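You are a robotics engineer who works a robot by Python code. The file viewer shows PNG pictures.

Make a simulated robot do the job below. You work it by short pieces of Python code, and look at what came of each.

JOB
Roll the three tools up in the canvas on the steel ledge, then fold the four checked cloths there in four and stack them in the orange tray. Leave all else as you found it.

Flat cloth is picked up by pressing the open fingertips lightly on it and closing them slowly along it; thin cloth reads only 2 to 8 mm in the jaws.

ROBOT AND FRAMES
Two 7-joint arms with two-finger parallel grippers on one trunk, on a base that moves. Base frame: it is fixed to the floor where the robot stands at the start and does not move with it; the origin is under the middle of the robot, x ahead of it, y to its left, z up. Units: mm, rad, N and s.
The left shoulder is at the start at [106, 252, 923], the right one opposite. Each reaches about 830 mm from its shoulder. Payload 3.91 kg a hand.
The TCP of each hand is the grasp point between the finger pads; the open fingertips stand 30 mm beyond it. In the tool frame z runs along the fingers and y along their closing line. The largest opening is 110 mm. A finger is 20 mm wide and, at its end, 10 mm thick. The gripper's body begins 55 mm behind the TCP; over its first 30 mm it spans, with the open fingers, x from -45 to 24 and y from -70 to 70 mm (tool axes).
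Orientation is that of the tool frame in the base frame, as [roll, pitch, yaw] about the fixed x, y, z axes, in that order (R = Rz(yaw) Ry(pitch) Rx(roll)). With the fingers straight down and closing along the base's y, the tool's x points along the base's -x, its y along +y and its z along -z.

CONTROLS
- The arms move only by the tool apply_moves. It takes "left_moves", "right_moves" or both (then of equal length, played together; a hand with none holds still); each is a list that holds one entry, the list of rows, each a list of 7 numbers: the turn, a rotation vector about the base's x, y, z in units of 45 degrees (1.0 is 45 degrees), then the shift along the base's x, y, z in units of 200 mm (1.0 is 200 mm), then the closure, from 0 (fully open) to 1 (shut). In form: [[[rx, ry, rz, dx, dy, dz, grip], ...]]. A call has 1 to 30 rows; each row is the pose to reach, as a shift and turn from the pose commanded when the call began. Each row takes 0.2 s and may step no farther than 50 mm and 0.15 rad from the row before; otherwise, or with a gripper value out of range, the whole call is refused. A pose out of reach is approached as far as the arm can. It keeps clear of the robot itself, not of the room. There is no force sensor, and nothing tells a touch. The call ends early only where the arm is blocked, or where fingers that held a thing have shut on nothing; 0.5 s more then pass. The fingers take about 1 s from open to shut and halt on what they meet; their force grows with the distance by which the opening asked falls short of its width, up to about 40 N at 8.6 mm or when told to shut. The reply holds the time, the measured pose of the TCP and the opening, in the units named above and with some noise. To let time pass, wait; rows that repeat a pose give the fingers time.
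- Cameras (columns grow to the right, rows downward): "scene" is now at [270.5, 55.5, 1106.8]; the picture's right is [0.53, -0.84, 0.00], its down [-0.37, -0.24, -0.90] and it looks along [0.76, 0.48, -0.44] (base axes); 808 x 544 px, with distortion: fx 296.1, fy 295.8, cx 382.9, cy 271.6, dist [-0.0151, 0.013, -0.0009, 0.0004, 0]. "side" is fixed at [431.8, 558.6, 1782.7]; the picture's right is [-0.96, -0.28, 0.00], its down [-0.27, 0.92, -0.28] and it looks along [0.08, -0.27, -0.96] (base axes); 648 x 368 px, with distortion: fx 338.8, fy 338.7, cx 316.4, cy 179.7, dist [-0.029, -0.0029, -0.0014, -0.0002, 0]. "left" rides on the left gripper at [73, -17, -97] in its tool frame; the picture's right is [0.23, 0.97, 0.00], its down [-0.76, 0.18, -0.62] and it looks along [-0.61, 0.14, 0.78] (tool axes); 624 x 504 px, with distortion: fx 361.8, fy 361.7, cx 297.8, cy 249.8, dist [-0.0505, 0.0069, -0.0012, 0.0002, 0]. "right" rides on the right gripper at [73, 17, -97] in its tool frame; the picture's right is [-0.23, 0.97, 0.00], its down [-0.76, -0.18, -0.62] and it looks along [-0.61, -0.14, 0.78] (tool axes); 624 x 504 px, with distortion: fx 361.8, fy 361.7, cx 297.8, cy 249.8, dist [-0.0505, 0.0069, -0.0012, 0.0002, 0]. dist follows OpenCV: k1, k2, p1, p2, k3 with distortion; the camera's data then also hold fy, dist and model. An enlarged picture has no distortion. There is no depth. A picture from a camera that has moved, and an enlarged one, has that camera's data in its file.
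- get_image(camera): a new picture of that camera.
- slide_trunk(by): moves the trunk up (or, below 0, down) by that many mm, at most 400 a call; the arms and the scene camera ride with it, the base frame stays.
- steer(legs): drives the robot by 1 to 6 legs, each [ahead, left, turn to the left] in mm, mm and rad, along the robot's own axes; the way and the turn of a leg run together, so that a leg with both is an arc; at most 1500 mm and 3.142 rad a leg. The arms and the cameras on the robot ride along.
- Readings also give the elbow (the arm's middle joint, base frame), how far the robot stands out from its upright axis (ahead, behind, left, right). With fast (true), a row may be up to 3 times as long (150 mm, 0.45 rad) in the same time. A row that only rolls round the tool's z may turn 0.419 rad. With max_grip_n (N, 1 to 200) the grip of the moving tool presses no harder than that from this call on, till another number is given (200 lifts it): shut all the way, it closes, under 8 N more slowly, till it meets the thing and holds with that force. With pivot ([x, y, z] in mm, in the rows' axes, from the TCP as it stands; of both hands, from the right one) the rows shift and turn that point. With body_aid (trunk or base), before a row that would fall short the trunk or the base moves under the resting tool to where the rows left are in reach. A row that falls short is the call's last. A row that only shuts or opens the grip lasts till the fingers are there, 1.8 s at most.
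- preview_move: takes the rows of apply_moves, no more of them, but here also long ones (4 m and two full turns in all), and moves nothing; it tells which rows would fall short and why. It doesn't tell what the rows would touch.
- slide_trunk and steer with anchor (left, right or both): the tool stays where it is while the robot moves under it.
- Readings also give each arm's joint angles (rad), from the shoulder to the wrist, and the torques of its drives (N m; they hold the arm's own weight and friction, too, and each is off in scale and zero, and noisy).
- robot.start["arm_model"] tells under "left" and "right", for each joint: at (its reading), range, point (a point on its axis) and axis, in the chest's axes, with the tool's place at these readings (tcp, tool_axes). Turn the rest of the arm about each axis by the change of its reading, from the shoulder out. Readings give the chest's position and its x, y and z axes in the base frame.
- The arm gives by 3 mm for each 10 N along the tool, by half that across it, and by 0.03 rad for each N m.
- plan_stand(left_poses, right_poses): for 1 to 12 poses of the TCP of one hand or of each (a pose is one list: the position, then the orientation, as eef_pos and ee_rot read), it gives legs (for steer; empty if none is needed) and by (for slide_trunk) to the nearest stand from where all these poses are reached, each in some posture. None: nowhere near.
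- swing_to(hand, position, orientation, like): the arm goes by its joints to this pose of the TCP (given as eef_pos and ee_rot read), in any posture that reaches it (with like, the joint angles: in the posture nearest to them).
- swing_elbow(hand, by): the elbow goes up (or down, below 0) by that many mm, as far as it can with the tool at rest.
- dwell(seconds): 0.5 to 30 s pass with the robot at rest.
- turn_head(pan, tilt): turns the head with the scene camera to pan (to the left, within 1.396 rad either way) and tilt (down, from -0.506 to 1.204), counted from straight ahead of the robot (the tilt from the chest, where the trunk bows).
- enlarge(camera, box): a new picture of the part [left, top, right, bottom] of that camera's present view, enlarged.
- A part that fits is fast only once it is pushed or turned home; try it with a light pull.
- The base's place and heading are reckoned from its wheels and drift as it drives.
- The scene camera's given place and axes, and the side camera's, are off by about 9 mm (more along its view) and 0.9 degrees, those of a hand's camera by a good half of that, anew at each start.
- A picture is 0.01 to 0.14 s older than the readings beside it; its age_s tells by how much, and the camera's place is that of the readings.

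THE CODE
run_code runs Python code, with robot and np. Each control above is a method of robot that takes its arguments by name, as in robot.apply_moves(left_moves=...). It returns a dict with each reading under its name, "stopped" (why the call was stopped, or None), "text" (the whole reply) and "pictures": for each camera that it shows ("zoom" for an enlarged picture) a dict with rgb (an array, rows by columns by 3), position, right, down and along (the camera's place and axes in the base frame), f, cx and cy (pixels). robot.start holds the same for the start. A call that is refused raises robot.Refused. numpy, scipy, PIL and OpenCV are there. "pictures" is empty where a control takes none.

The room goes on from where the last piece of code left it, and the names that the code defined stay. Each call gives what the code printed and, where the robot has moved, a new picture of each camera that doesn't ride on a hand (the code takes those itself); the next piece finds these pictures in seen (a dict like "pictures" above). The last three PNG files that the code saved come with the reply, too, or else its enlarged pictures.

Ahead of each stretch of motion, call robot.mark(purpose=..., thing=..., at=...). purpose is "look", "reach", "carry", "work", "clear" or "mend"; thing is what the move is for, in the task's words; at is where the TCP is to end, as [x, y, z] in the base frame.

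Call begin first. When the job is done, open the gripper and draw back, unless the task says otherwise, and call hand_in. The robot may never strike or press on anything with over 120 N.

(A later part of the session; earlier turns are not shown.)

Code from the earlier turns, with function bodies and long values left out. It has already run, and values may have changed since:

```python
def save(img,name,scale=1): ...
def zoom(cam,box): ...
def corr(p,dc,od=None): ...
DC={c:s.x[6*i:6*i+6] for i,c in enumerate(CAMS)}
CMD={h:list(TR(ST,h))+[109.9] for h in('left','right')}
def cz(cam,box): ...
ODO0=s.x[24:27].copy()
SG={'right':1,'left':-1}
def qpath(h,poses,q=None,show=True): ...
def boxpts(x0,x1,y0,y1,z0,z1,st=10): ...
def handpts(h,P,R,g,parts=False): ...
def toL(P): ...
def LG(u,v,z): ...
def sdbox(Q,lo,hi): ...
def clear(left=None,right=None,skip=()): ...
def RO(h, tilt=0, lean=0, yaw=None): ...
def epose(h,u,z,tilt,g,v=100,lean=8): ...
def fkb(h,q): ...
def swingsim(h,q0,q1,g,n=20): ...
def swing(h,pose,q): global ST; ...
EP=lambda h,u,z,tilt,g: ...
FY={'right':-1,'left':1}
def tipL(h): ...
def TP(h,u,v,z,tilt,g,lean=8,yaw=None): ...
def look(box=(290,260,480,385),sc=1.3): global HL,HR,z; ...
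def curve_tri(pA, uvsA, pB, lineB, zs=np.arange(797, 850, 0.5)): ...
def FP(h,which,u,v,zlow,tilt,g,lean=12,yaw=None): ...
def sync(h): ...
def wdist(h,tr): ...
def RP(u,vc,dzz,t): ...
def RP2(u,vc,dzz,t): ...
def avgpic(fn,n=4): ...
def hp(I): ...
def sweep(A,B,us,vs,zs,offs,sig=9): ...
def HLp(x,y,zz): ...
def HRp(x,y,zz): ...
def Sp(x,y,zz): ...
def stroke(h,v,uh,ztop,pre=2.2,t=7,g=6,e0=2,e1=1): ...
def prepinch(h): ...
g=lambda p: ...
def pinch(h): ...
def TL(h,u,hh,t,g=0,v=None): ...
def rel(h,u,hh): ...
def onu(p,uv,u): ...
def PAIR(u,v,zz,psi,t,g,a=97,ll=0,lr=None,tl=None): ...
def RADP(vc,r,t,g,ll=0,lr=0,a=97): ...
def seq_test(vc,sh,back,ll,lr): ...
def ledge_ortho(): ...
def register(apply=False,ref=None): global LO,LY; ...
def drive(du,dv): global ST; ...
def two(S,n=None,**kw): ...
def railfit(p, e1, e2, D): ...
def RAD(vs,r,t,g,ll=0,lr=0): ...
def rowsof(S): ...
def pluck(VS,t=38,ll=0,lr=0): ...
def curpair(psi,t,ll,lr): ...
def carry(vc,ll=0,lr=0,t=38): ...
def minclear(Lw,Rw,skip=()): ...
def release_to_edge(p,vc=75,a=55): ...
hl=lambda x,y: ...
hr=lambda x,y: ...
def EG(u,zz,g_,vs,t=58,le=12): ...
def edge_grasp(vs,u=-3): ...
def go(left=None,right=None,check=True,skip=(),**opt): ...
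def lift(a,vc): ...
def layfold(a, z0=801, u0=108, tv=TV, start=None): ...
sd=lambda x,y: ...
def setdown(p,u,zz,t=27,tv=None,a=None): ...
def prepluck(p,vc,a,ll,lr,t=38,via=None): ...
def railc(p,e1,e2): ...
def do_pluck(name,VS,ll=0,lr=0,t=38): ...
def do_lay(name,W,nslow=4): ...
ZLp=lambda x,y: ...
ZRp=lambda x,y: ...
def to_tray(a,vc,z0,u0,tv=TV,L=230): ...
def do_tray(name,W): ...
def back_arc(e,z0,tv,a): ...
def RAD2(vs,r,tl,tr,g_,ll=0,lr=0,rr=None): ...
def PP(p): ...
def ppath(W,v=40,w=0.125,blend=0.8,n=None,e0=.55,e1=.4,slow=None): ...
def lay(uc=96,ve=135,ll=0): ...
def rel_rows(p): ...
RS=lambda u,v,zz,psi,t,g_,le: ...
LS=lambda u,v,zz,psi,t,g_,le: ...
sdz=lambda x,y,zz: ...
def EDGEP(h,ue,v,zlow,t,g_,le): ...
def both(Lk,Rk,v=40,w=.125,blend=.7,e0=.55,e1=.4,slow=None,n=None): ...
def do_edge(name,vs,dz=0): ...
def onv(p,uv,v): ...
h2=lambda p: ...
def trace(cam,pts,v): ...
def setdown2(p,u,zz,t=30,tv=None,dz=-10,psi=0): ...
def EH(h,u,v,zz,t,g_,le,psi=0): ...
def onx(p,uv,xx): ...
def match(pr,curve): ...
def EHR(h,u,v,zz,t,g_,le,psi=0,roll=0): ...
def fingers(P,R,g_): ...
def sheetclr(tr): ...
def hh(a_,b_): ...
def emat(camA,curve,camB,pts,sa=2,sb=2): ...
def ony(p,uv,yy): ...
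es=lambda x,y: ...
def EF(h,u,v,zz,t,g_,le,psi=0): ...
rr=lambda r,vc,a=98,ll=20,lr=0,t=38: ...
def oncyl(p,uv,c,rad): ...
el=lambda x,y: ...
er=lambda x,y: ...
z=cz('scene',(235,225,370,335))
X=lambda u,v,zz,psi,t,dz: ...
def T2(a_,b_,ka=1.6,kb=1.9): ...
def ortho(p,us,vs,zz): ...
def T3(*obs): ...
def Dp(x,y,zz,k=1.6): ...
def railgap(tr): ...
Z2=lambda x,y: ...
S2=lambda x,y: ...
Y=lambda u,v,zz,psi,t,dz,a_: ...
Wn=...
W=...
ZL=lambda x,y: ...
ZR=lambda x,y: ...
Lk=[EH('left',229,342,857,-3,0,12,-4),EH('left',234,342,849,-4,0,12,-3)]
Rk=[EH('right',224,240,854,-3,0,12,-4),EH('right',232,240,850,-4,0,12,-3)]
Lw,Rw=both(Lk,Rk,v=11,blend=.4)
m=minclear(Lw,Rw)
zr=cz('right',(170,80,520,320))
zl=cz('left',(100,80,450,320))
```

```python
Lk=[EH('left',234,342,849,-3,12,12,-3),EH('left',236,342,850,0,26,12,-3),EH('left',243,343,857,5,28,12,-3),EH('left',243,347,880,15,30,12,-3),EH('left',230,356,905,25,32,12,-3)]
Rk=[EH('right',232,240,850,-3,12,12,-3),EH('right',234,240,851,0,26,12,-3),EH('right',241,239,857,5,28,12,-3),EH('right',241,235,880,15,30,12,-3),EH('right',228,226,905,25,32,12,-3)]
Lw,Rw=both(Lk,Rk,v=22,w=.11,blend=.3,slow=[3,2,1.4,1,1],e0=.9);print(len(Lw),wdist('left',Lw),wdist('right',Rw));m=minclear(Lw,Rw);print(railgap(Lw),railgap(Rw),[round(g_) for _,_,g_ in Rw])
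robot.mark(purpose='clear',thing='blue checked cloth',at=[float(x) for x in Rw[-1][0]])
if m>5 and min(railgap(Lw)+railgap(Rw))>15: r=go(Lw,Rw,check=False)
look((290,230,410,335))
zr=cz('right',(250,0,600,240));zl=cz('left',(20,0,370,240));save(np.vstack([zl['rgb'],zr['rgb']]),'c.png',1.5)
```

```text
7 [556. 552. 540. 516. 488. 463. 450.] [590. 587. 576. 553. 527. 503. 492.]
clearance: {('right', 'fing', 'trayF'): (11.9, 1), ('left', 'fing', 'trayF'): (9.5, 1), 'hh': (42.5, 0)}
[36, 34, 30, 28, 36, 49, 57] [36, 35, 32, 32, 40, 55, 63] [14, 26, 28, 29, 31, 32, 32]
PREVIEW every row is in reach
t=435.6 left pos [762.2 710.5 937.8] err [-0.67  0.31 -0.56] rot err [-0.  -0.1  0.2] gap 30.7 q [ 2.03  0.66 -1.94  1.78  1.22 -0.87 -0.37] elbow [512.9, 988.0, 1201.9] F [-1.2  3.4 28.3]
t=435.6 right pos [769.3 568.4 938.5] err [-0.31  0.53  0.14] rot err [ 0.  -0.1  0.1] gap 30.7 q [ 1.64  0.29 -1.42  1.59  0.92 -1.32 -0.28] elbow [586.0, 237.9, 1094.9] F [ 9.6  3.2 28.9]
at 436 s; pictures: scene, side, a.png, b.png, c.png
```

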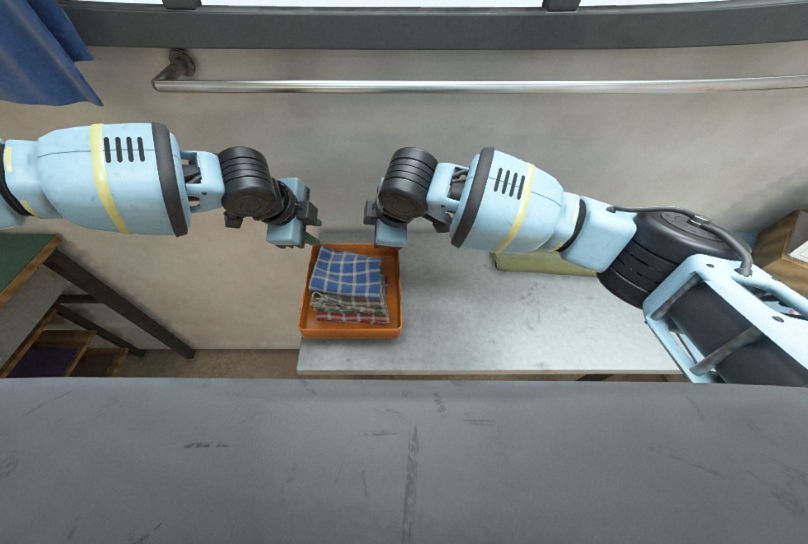

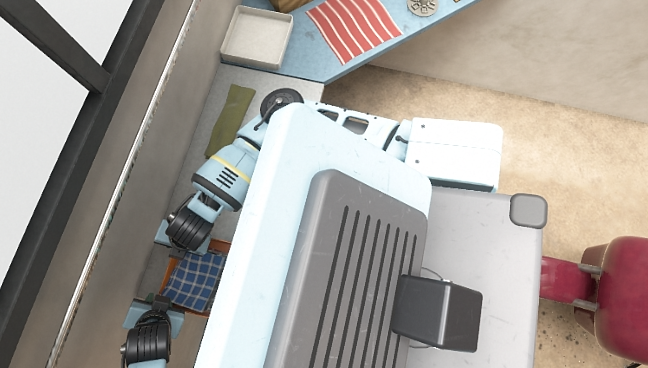

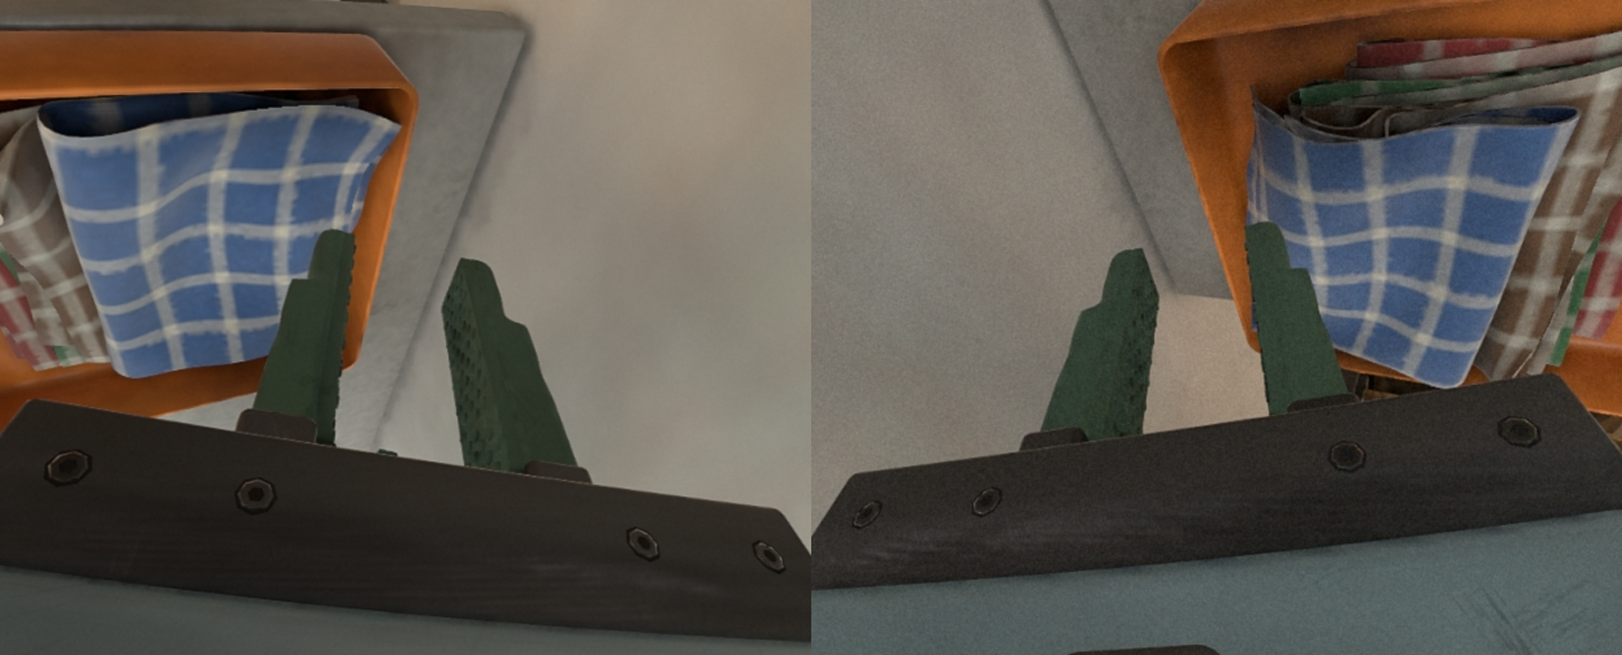

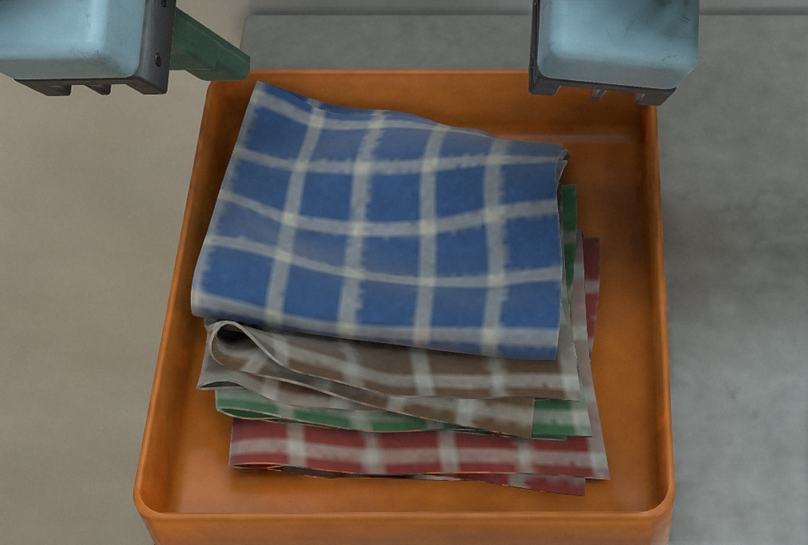

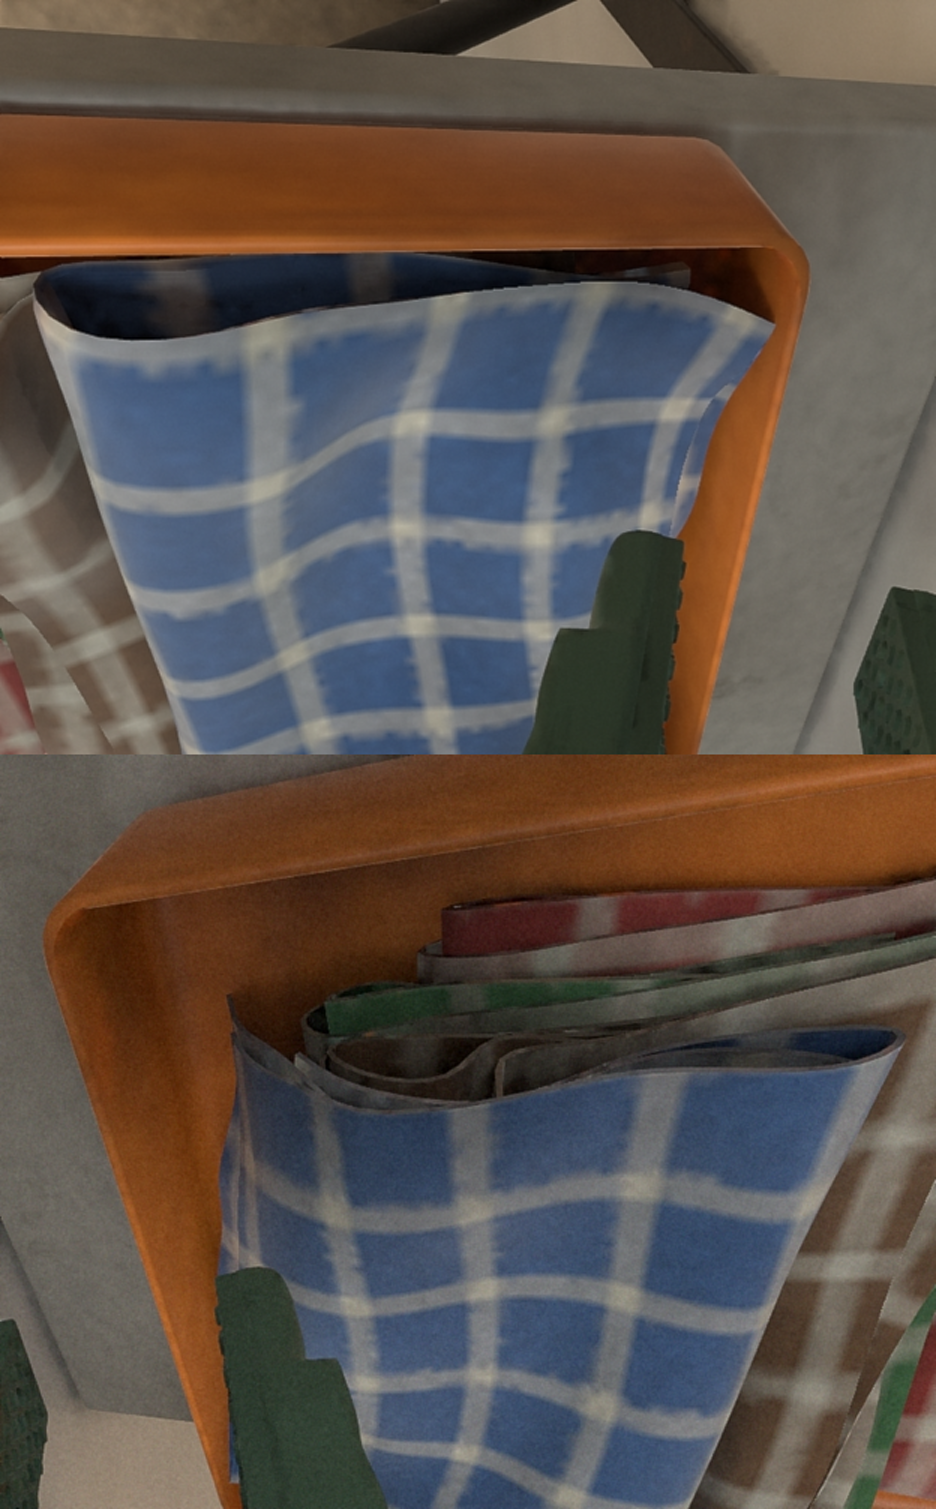

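```python
z2=cz('scene',(298,243,398,328));save(z2['rgb'],'d.png',1.8)
zl=cz('left',(0,50,200,300));save(zl['rgb'],'a.png',1.8)
s2=corr(zoom('side',(155,235,230,320)),DC['side'],ODO0);save(s2['rgb'],'c.png',1.8)
for n,b_,o_ in [('Lapex',(193,308),hl(38,115)),('top L corner',(258,81),hl(402,126)),('Rapex',(556,358),hr(1579,113)),('top R',(562,146),hr(1255,108)),('top R2',(567,150),hr(1252,85))]:
    print(n,*T3((z,b_),o_))
```

```text
Lapex [153. 370. 841.] [0.5 0.5]
top L corner [276. 359. 838.] [0.7 0.7]
Rapex [139. 225. 827.] [1. 1.]
top R [254. 222. 819.] [0. 0.]
top R2 [260. 219. 807.] [1.5 1.5]
at 436 s; pictures: d.png, a.png, c.png
```

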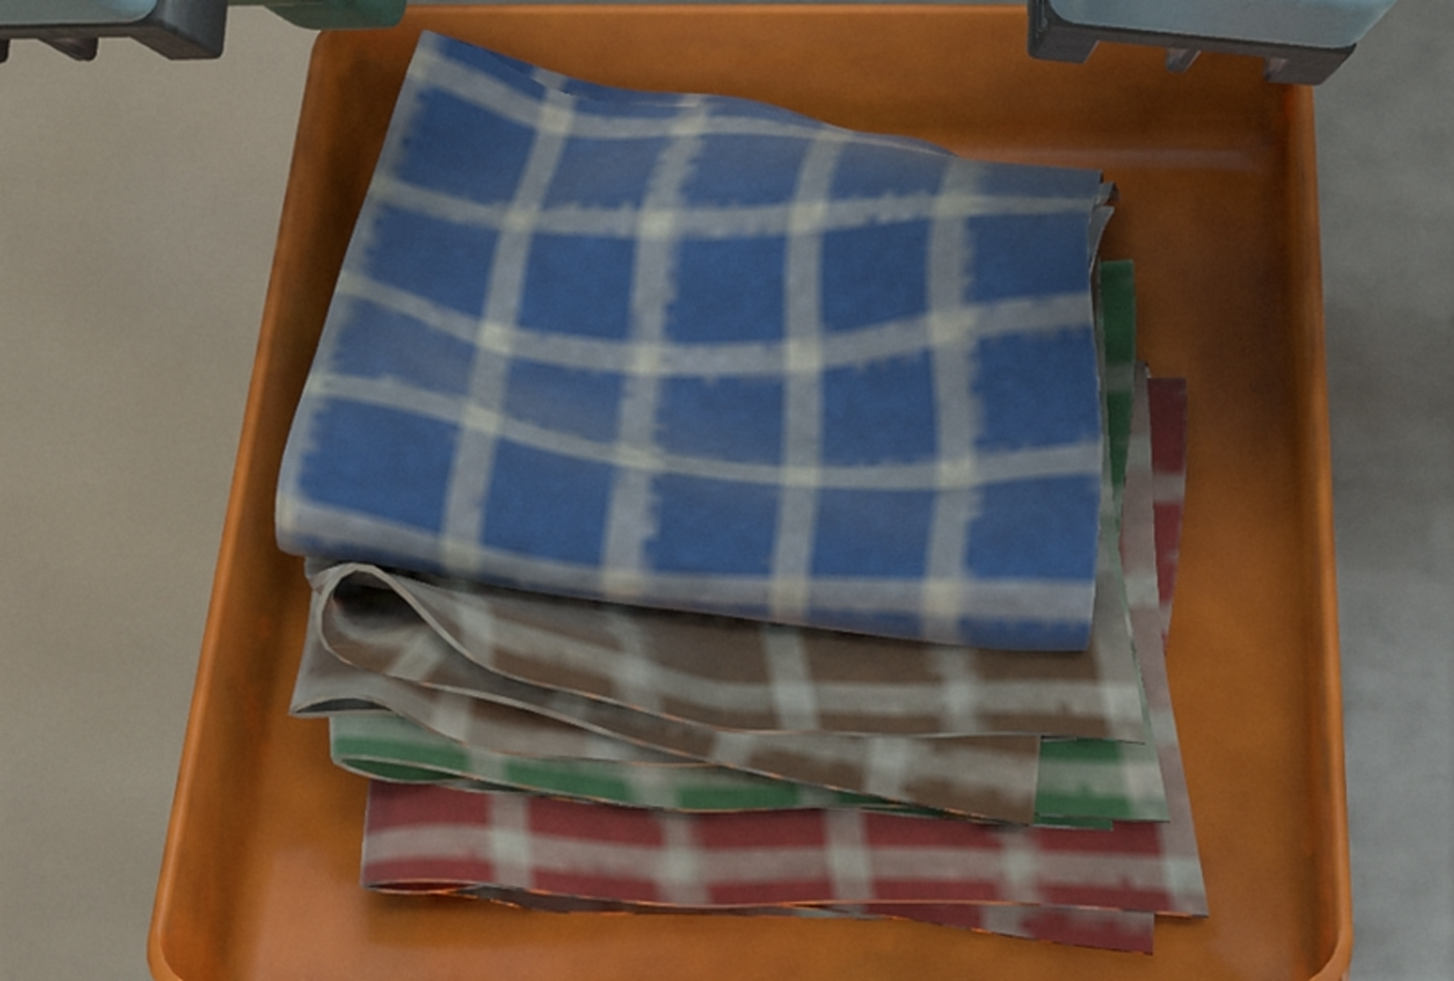

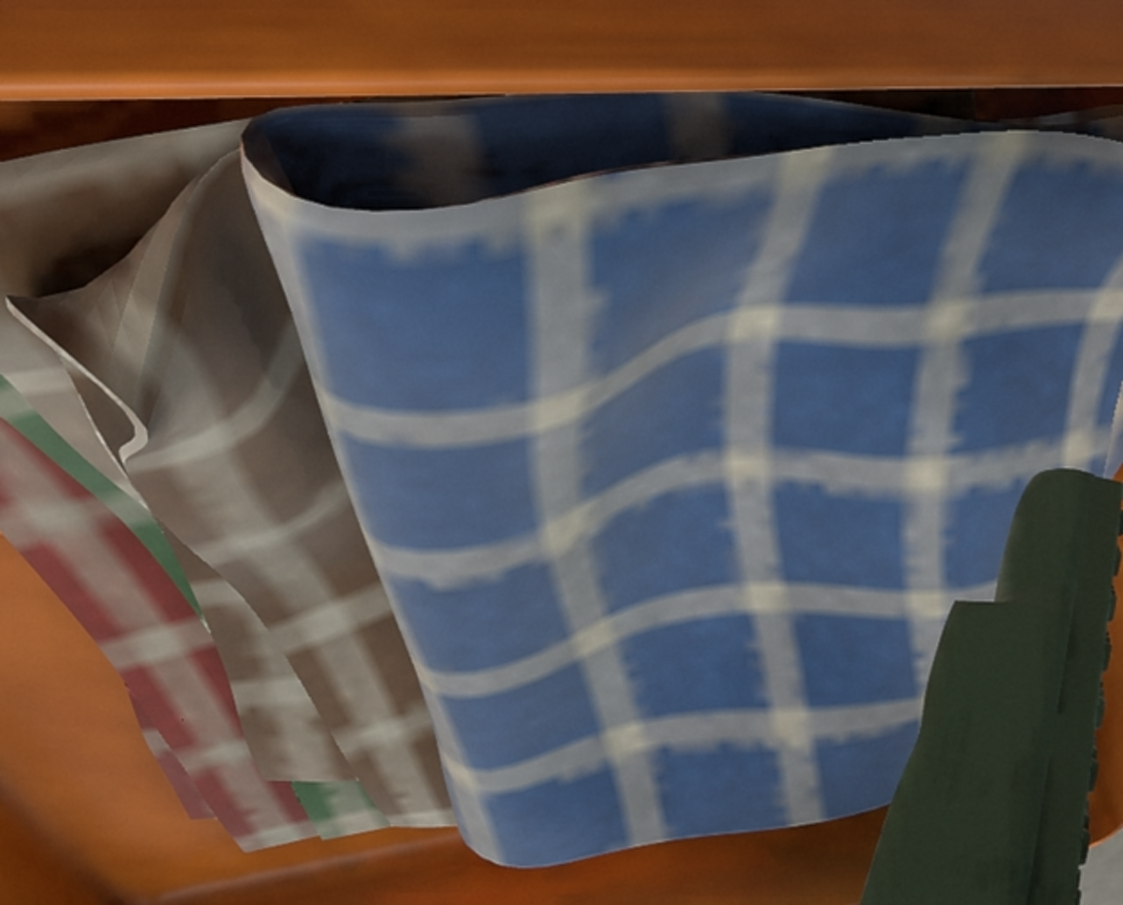

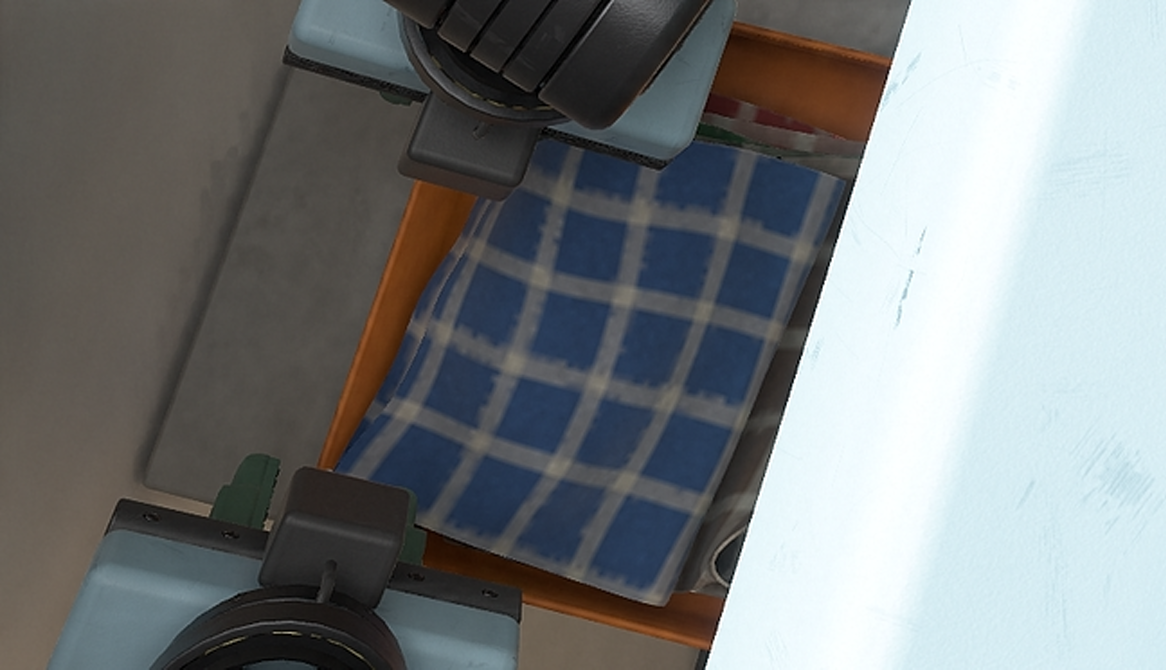

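```python
zr=cz('right',(430,20,624,300));save(zr['rgb'],'c.png',1.8)
Z2=lambda x,y:(z2,(x/1.8,y/1.8));ZL=lambda x,y:(zl,(x/1.8,y/1.8))
for n,b_,o_ in [('A4',(460,552),ZL(335,418)),('A5',(482,418),ZL(560,412)),('A6',(497,338),ZL(755,323)),('B4',(625,582),ZL(385,562)),('B5',(640,460),ZL(565,535)),('C4',(790,597),ZL(440,685)),('C5',(803,475),ZL(595,640)),('D4',(945,602),ZL(475,780)),('D5',(955,470),ZL(628,738)),('D6',(952,328),ZL(790,727)),('loop top',(355,566),ZL(142,435)),('loop left',(322,630),ZL(8,299)),('brown Rcorner',(1145,741),ZL(392,826))]:
    print(n,*T3(Z2(*b_),o_))
```

```text
A4 [150. 336. 842.] [1. 1.]
A5 [176. 336. 845.] [0.1 0.1]
A6 [203. 338. 832.] [0.2 0.2]
B4 [147. 307. 838.] [1.5 1.5]
B5 [172. 307. 838.] [0.2 0.2]
C4 [145. 277. 836.] [2.3 2.3]
C5 [171. 277. 834.] [0.1 0.1]
D4 [144. 249. 836.] [2.1 2.1]
D5 [172. 249. 834.] [0.1 0.1]
D6 [201. 250. 839.] [0.1 0.1]
loop top [136. 350. 860.] [1.1 1.1]
loop left [128. 358. 848.] [0.5 0.5]
brown Rcorner [124. 214. 818.] [0.3 0.3]
at 436 s; pictures: c.png
```

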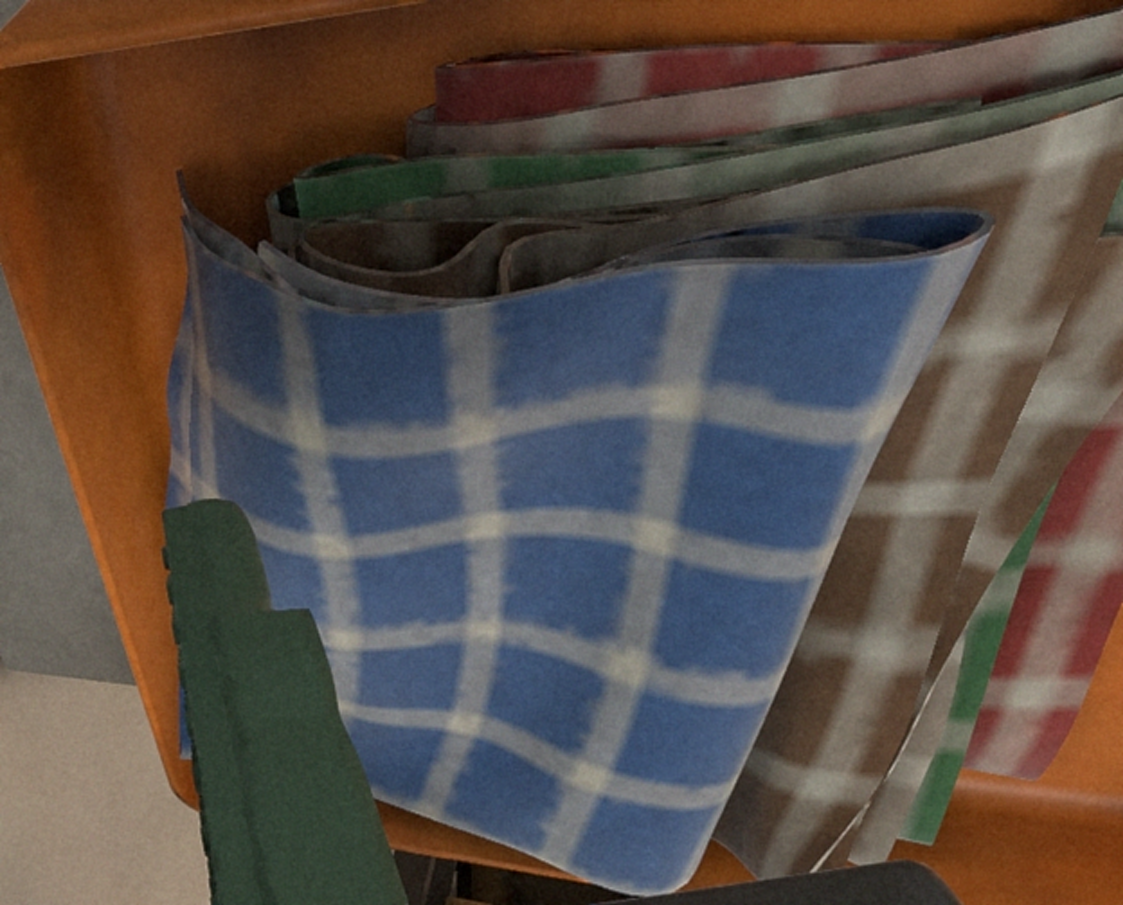

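```python
Lk=[EH('left',180,340,893,16,26,12,-5),EH('left',144,329,866,10,24,12,-5),EH('left',144,328,840,10,24,12,-5),EH('left',145,328,829,10,24,12,-5)]
Rk=[EH('right',175,234,888,15,25,12,-4),EH('right',135,243,860,8,23,12,-4),EH('right',135,243,835,8,23,12,-4),EH('right',136,243,825,8,23,12,-4)]
Lw,Rw=both(Lk,Rk,v=36,blend=.45,slow=[1,1,1.3,2.6]);print(len(Lw),wdist('left',Lw),wdist('right',Rw));m=minclear(Lw,Rw);print(railgap(Lw),railgap(Rw))
print([toL(P_+30*R_[:,2])[0][[0,2]].round(0).tolist() for P_,R_,g_ in Lw])
robot.mark(purpose='reach',thing='blue checked cloth, at its fold, to draw it square onto the stack',at=[float(x) for x in Rw[-1][0]])
if m>8 and min(railgap(Lw)+railgap(Rw))>15: r=go(Lw,Rw,check=False)
look((290,230,410,335))
zr=cz('right',(130,90,450,320));zl=cz('left',(170,90,490,320));save(np.vstack([zl['rgb'],zr['rgb']]),'c.png',1.5)
```

```text
6 [445. 437. 432. 435. 440. 442.] [487. 479. 475. 477. 482. 484.]
clearance: {'hh': (25.8, 5)}
[63, 75, 92, 109, 118, 121] [71, 85, 103, 119, 128, 131]
[[226.0, 906.0], [194.0, 895.0], [167.0, 876.0], [156.0, 852.0], [156.0, 836.0], [157.0, 831.0]]
PREVIEW every row is in reach
t=437.1 left pos [684.2 676.6 859.9] err [-0.54  0.12 -0.08] rot err [ 0.1 -0.3  0.1] gap 25.8 q [ 1.92  0.59 -1.98  1.82  1.33 -0.91 -0.34] elbow [525.9, 969.0, 1168.0] F [ 0.2  5.7 29.3]
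t=437.1 right pos [681.5 579.3 855.7] err [-0.28  0.58  0.04] rot err [-0.1  0.  -0.1] gap 23.8 q [ 1.49  0.27 -1.45  1.63  1.04 -1.36 -0.19] elbow [570.0, 243.9, 1047.9] F [ 7.2  0.5 29. ]
at 437 s; pictures: scene, side, a.png, b.png, c.png
```

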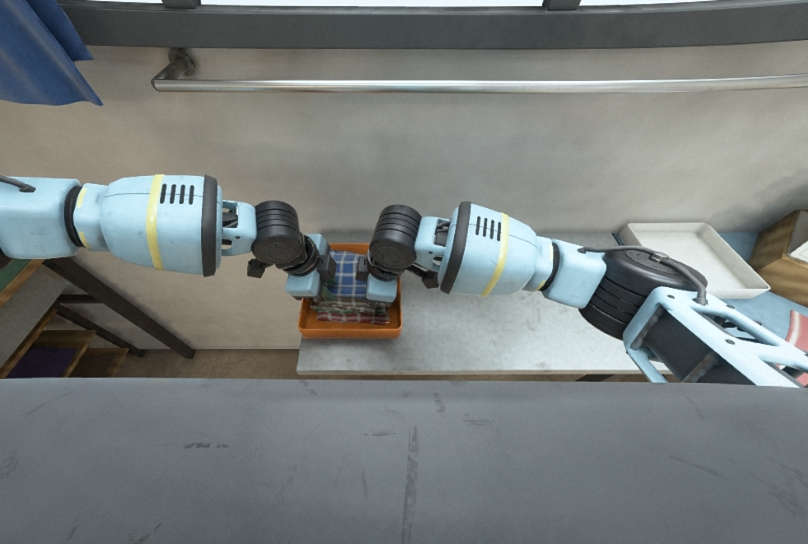

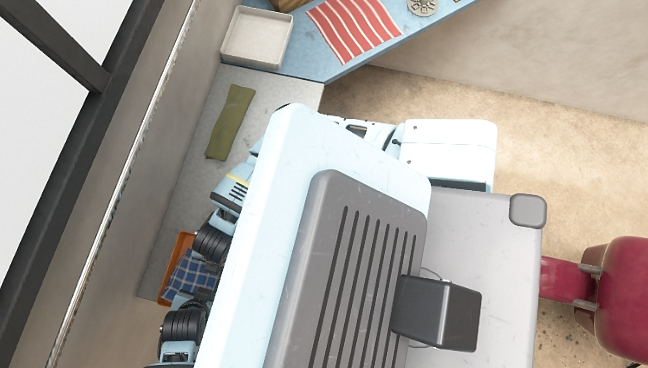

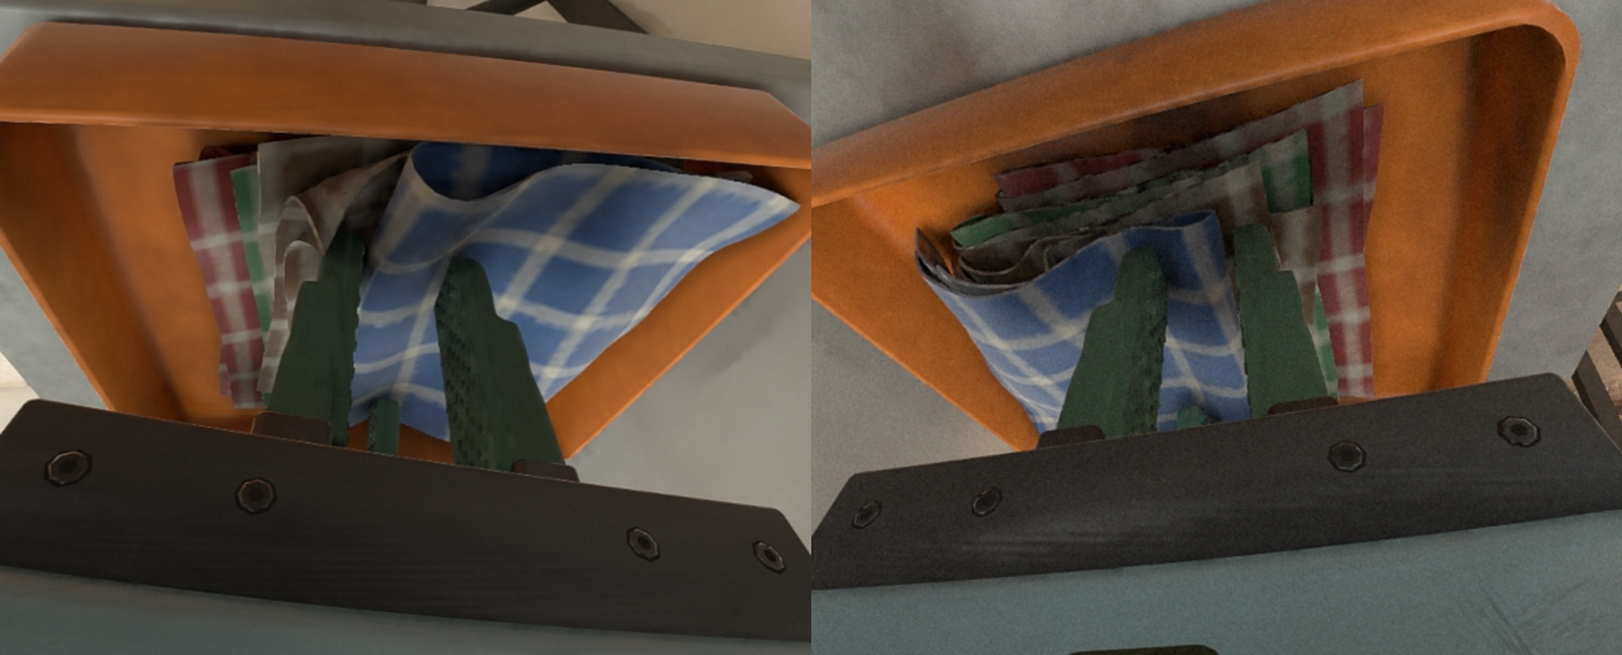

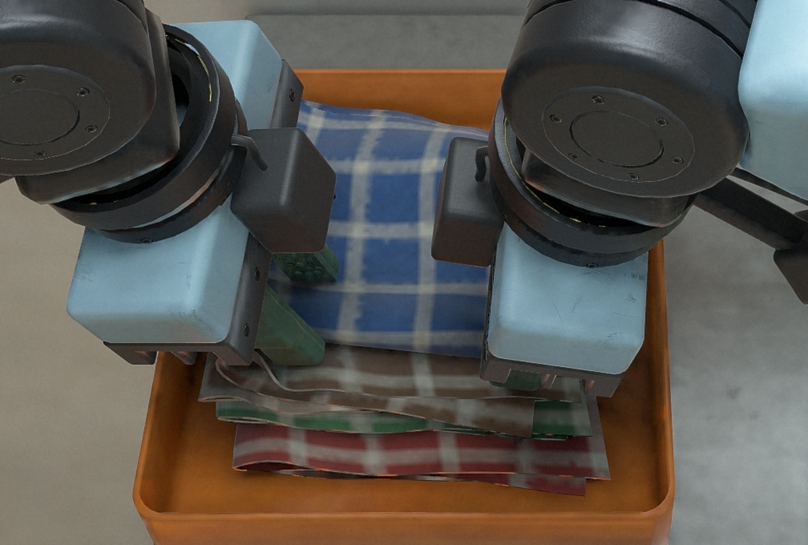

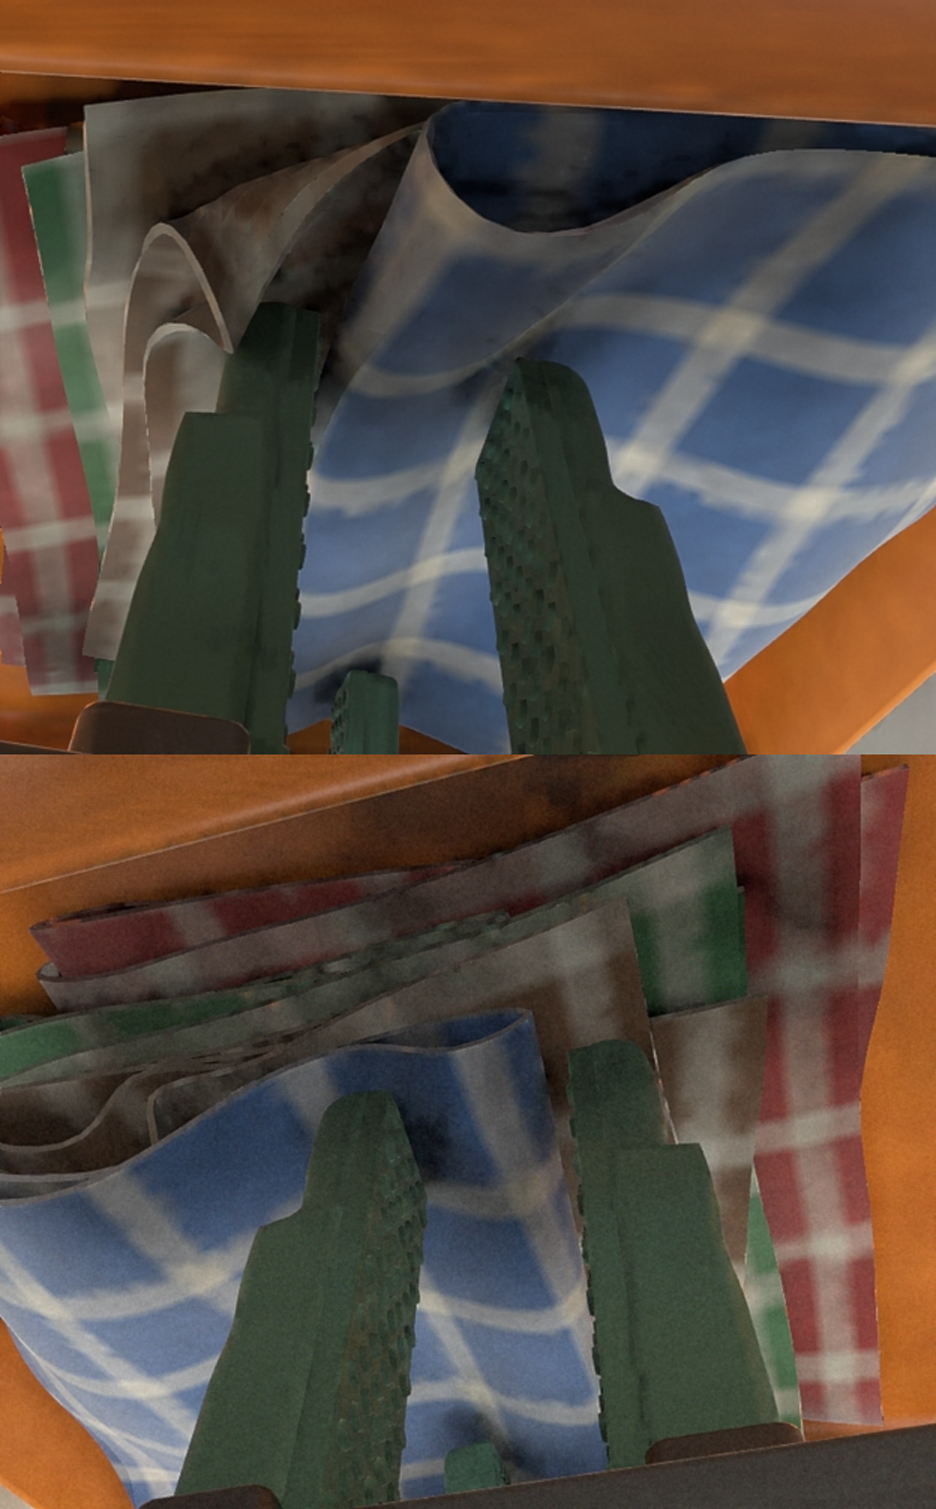

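```python
def EHg(h,u,v,zz,t,g_,cmd,psi):
    P_,R_,_=EH(h,u,v,zz,t,g_,12,psi);return (P_,R_,cmd)
Lw=[EHg('left',145,328,828.5,10,g_,c_,-5) for g_,c_ in [(20,20),(16,16),(12.5,12.5),(7,0),(5.5,0),(5.5,0)]]
Rw=[EHg('right',136.5,243,824,8,g_,c_,-4) for g_,c_ in [(19.5,19.5),(16,16),(12.5,12.5),(7,0),(5.5,0),(5.5,0)]]
robot.mark(purpose='reach',thing='blue checked cloth, pinched at its fold',at=[float(x) for x in Rw[-1][0]])
r=go(Lw[:5],Rw[:5],check=False)
look((290,230,410,335))
zr=cz('right',(130,90,450,320));zl=cz('left',(170,90,490,320));save(np.vstack([zl['rgb'],zr['rgb']]),'c.png',1.5)
```

```text
PREVIEW every row is in reach
t=438.8 left pos [675.2 677.  858.2] err [-0.43  0.32  0.32] rot err [-0.1 -0.2  0.1] gap 7.2 q [ 1.91  0.6  -1.99  1.85  1.31 -0.91 -0.32] elbow [523.0, 971.9, 1167.0] F [ 0.   7.6 28.6]
t=438.8 right pos [674.1 579.4 853.6] err [0.48 0.62 0.16] rot err [ 0.  -0.2 -0.1] gap 2.3 q [ 1.48  0.28 -1.46  1.65  1.02 -1.36 -0.17] elbow [568.0, 242.1, 1045.1] F [ 7.2 -1.6 29.1]
at 439 s; pictures: scene, side, a.png, b.png, c.png
```

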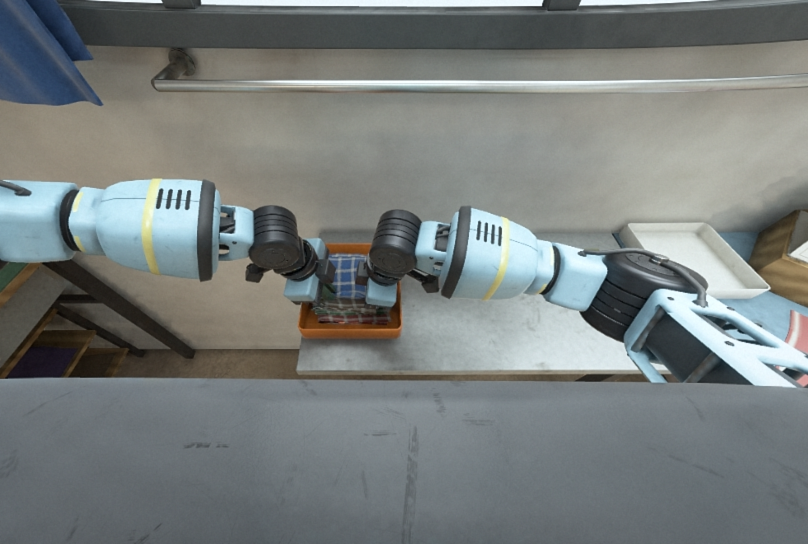

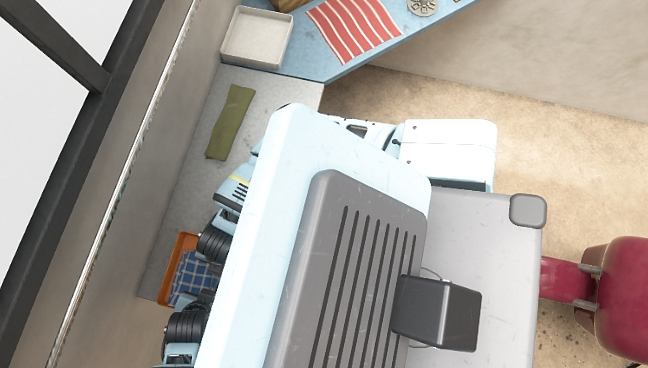

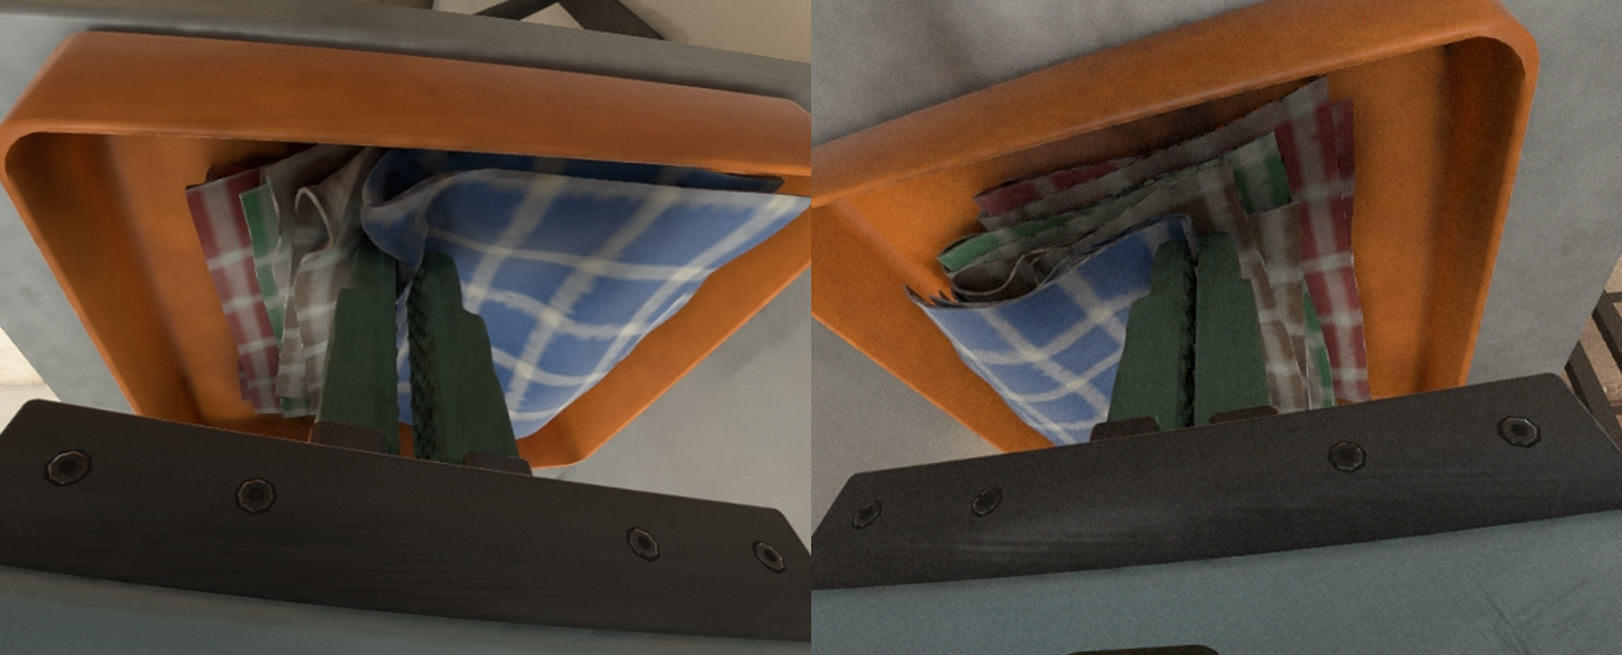

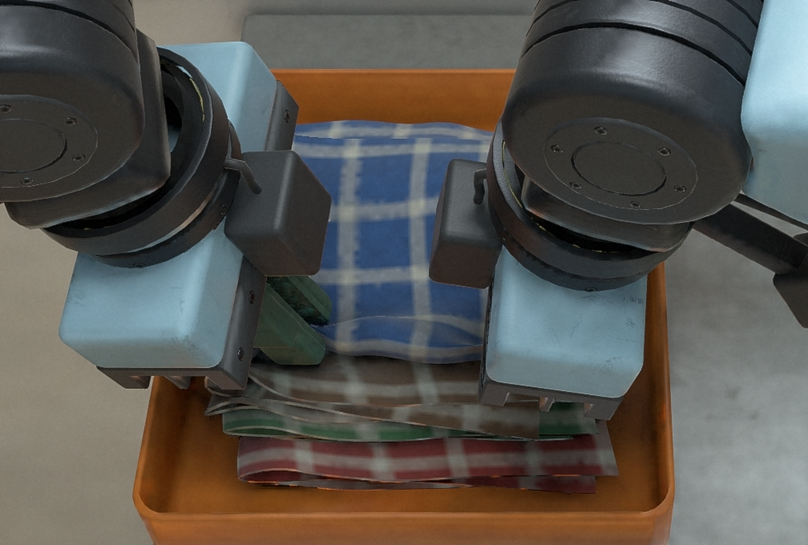

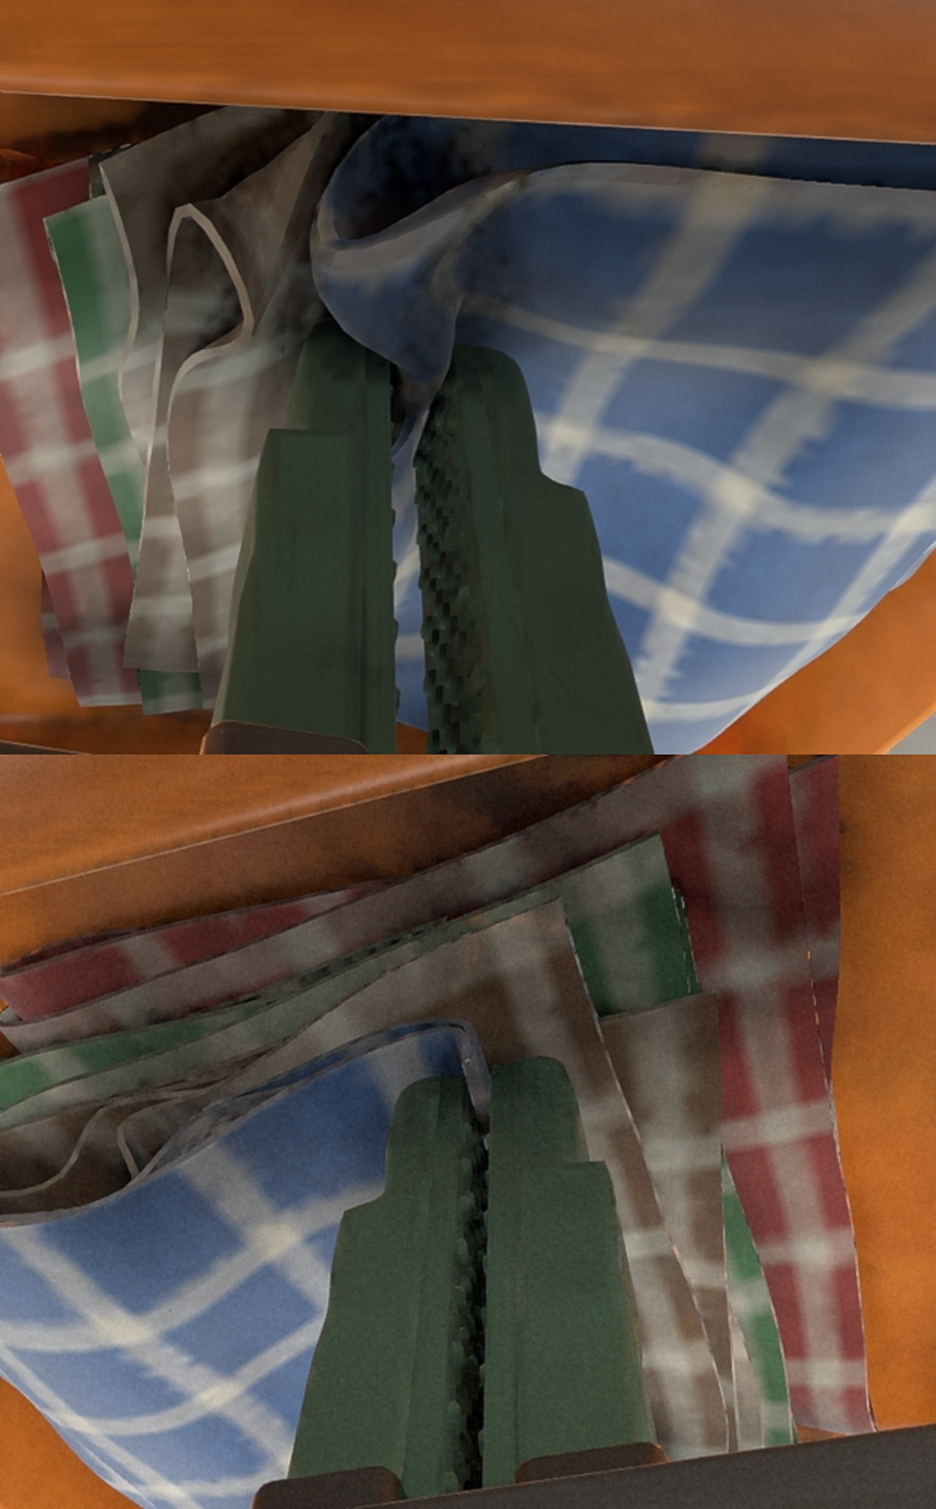

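```python
Lk=[EHg('left',145,328,842,14,5.5,0,-5),EHg('left',138,328,862,24,5.5,0,-3)]
Rk=[EHg('right',136.5,243,837,12,5.5,0,-4),EHg('right',133,243,854,22,5.5,0,-3)]
Lw,Rw=both(Lk,Rk,v=14,w=.1,blend=.4);print(len(Lw));m=minclear(Lw,Rw)
robot.mark(purpose='work',thing='blue checked cloth, drawn square onto the stack',at=[float(x) for x in Rw[-1][0]])
if m>8: r=go(Lw,Rw,check=False)
look((290,230,410,335))
zr=cz('right',(60,40,480,300));zl=cz('left',(150,40,570,300));save(np.vstack([zl['rgb'],zr['rgb']]),'c.png',1.7)
```

```text
4
clearance: {'hh': (26.1, 0)}
PREVIEW every row is in reach
t=440.7 left pos [660.9 676.  890.2] err [-0.49 -0.04  0.27] rot err [-0.2 -0.   0.1] gap 6.7 q [ 1.94  0.67 -1.99  2.09  0.89 -0.97  0.03] elbow [510.0, 991.2, 1174.8] F [ 2.4  3.5 26.5]
t=440.7 right pos [662.2 579.1 881.8] err [-0.95  0.67 -0.44] rot err [0.3 0.1 0. ] gap 2.3 q [ 1.51  0.31 -1.51  1.86  0.78 -1.4  -0.02] elbow [569.0, 230.0, 1053.0] F [ 5.9 -2.3 28.9]
at 441 s; pictures: scene, side, a.png, b.png, c.png
```

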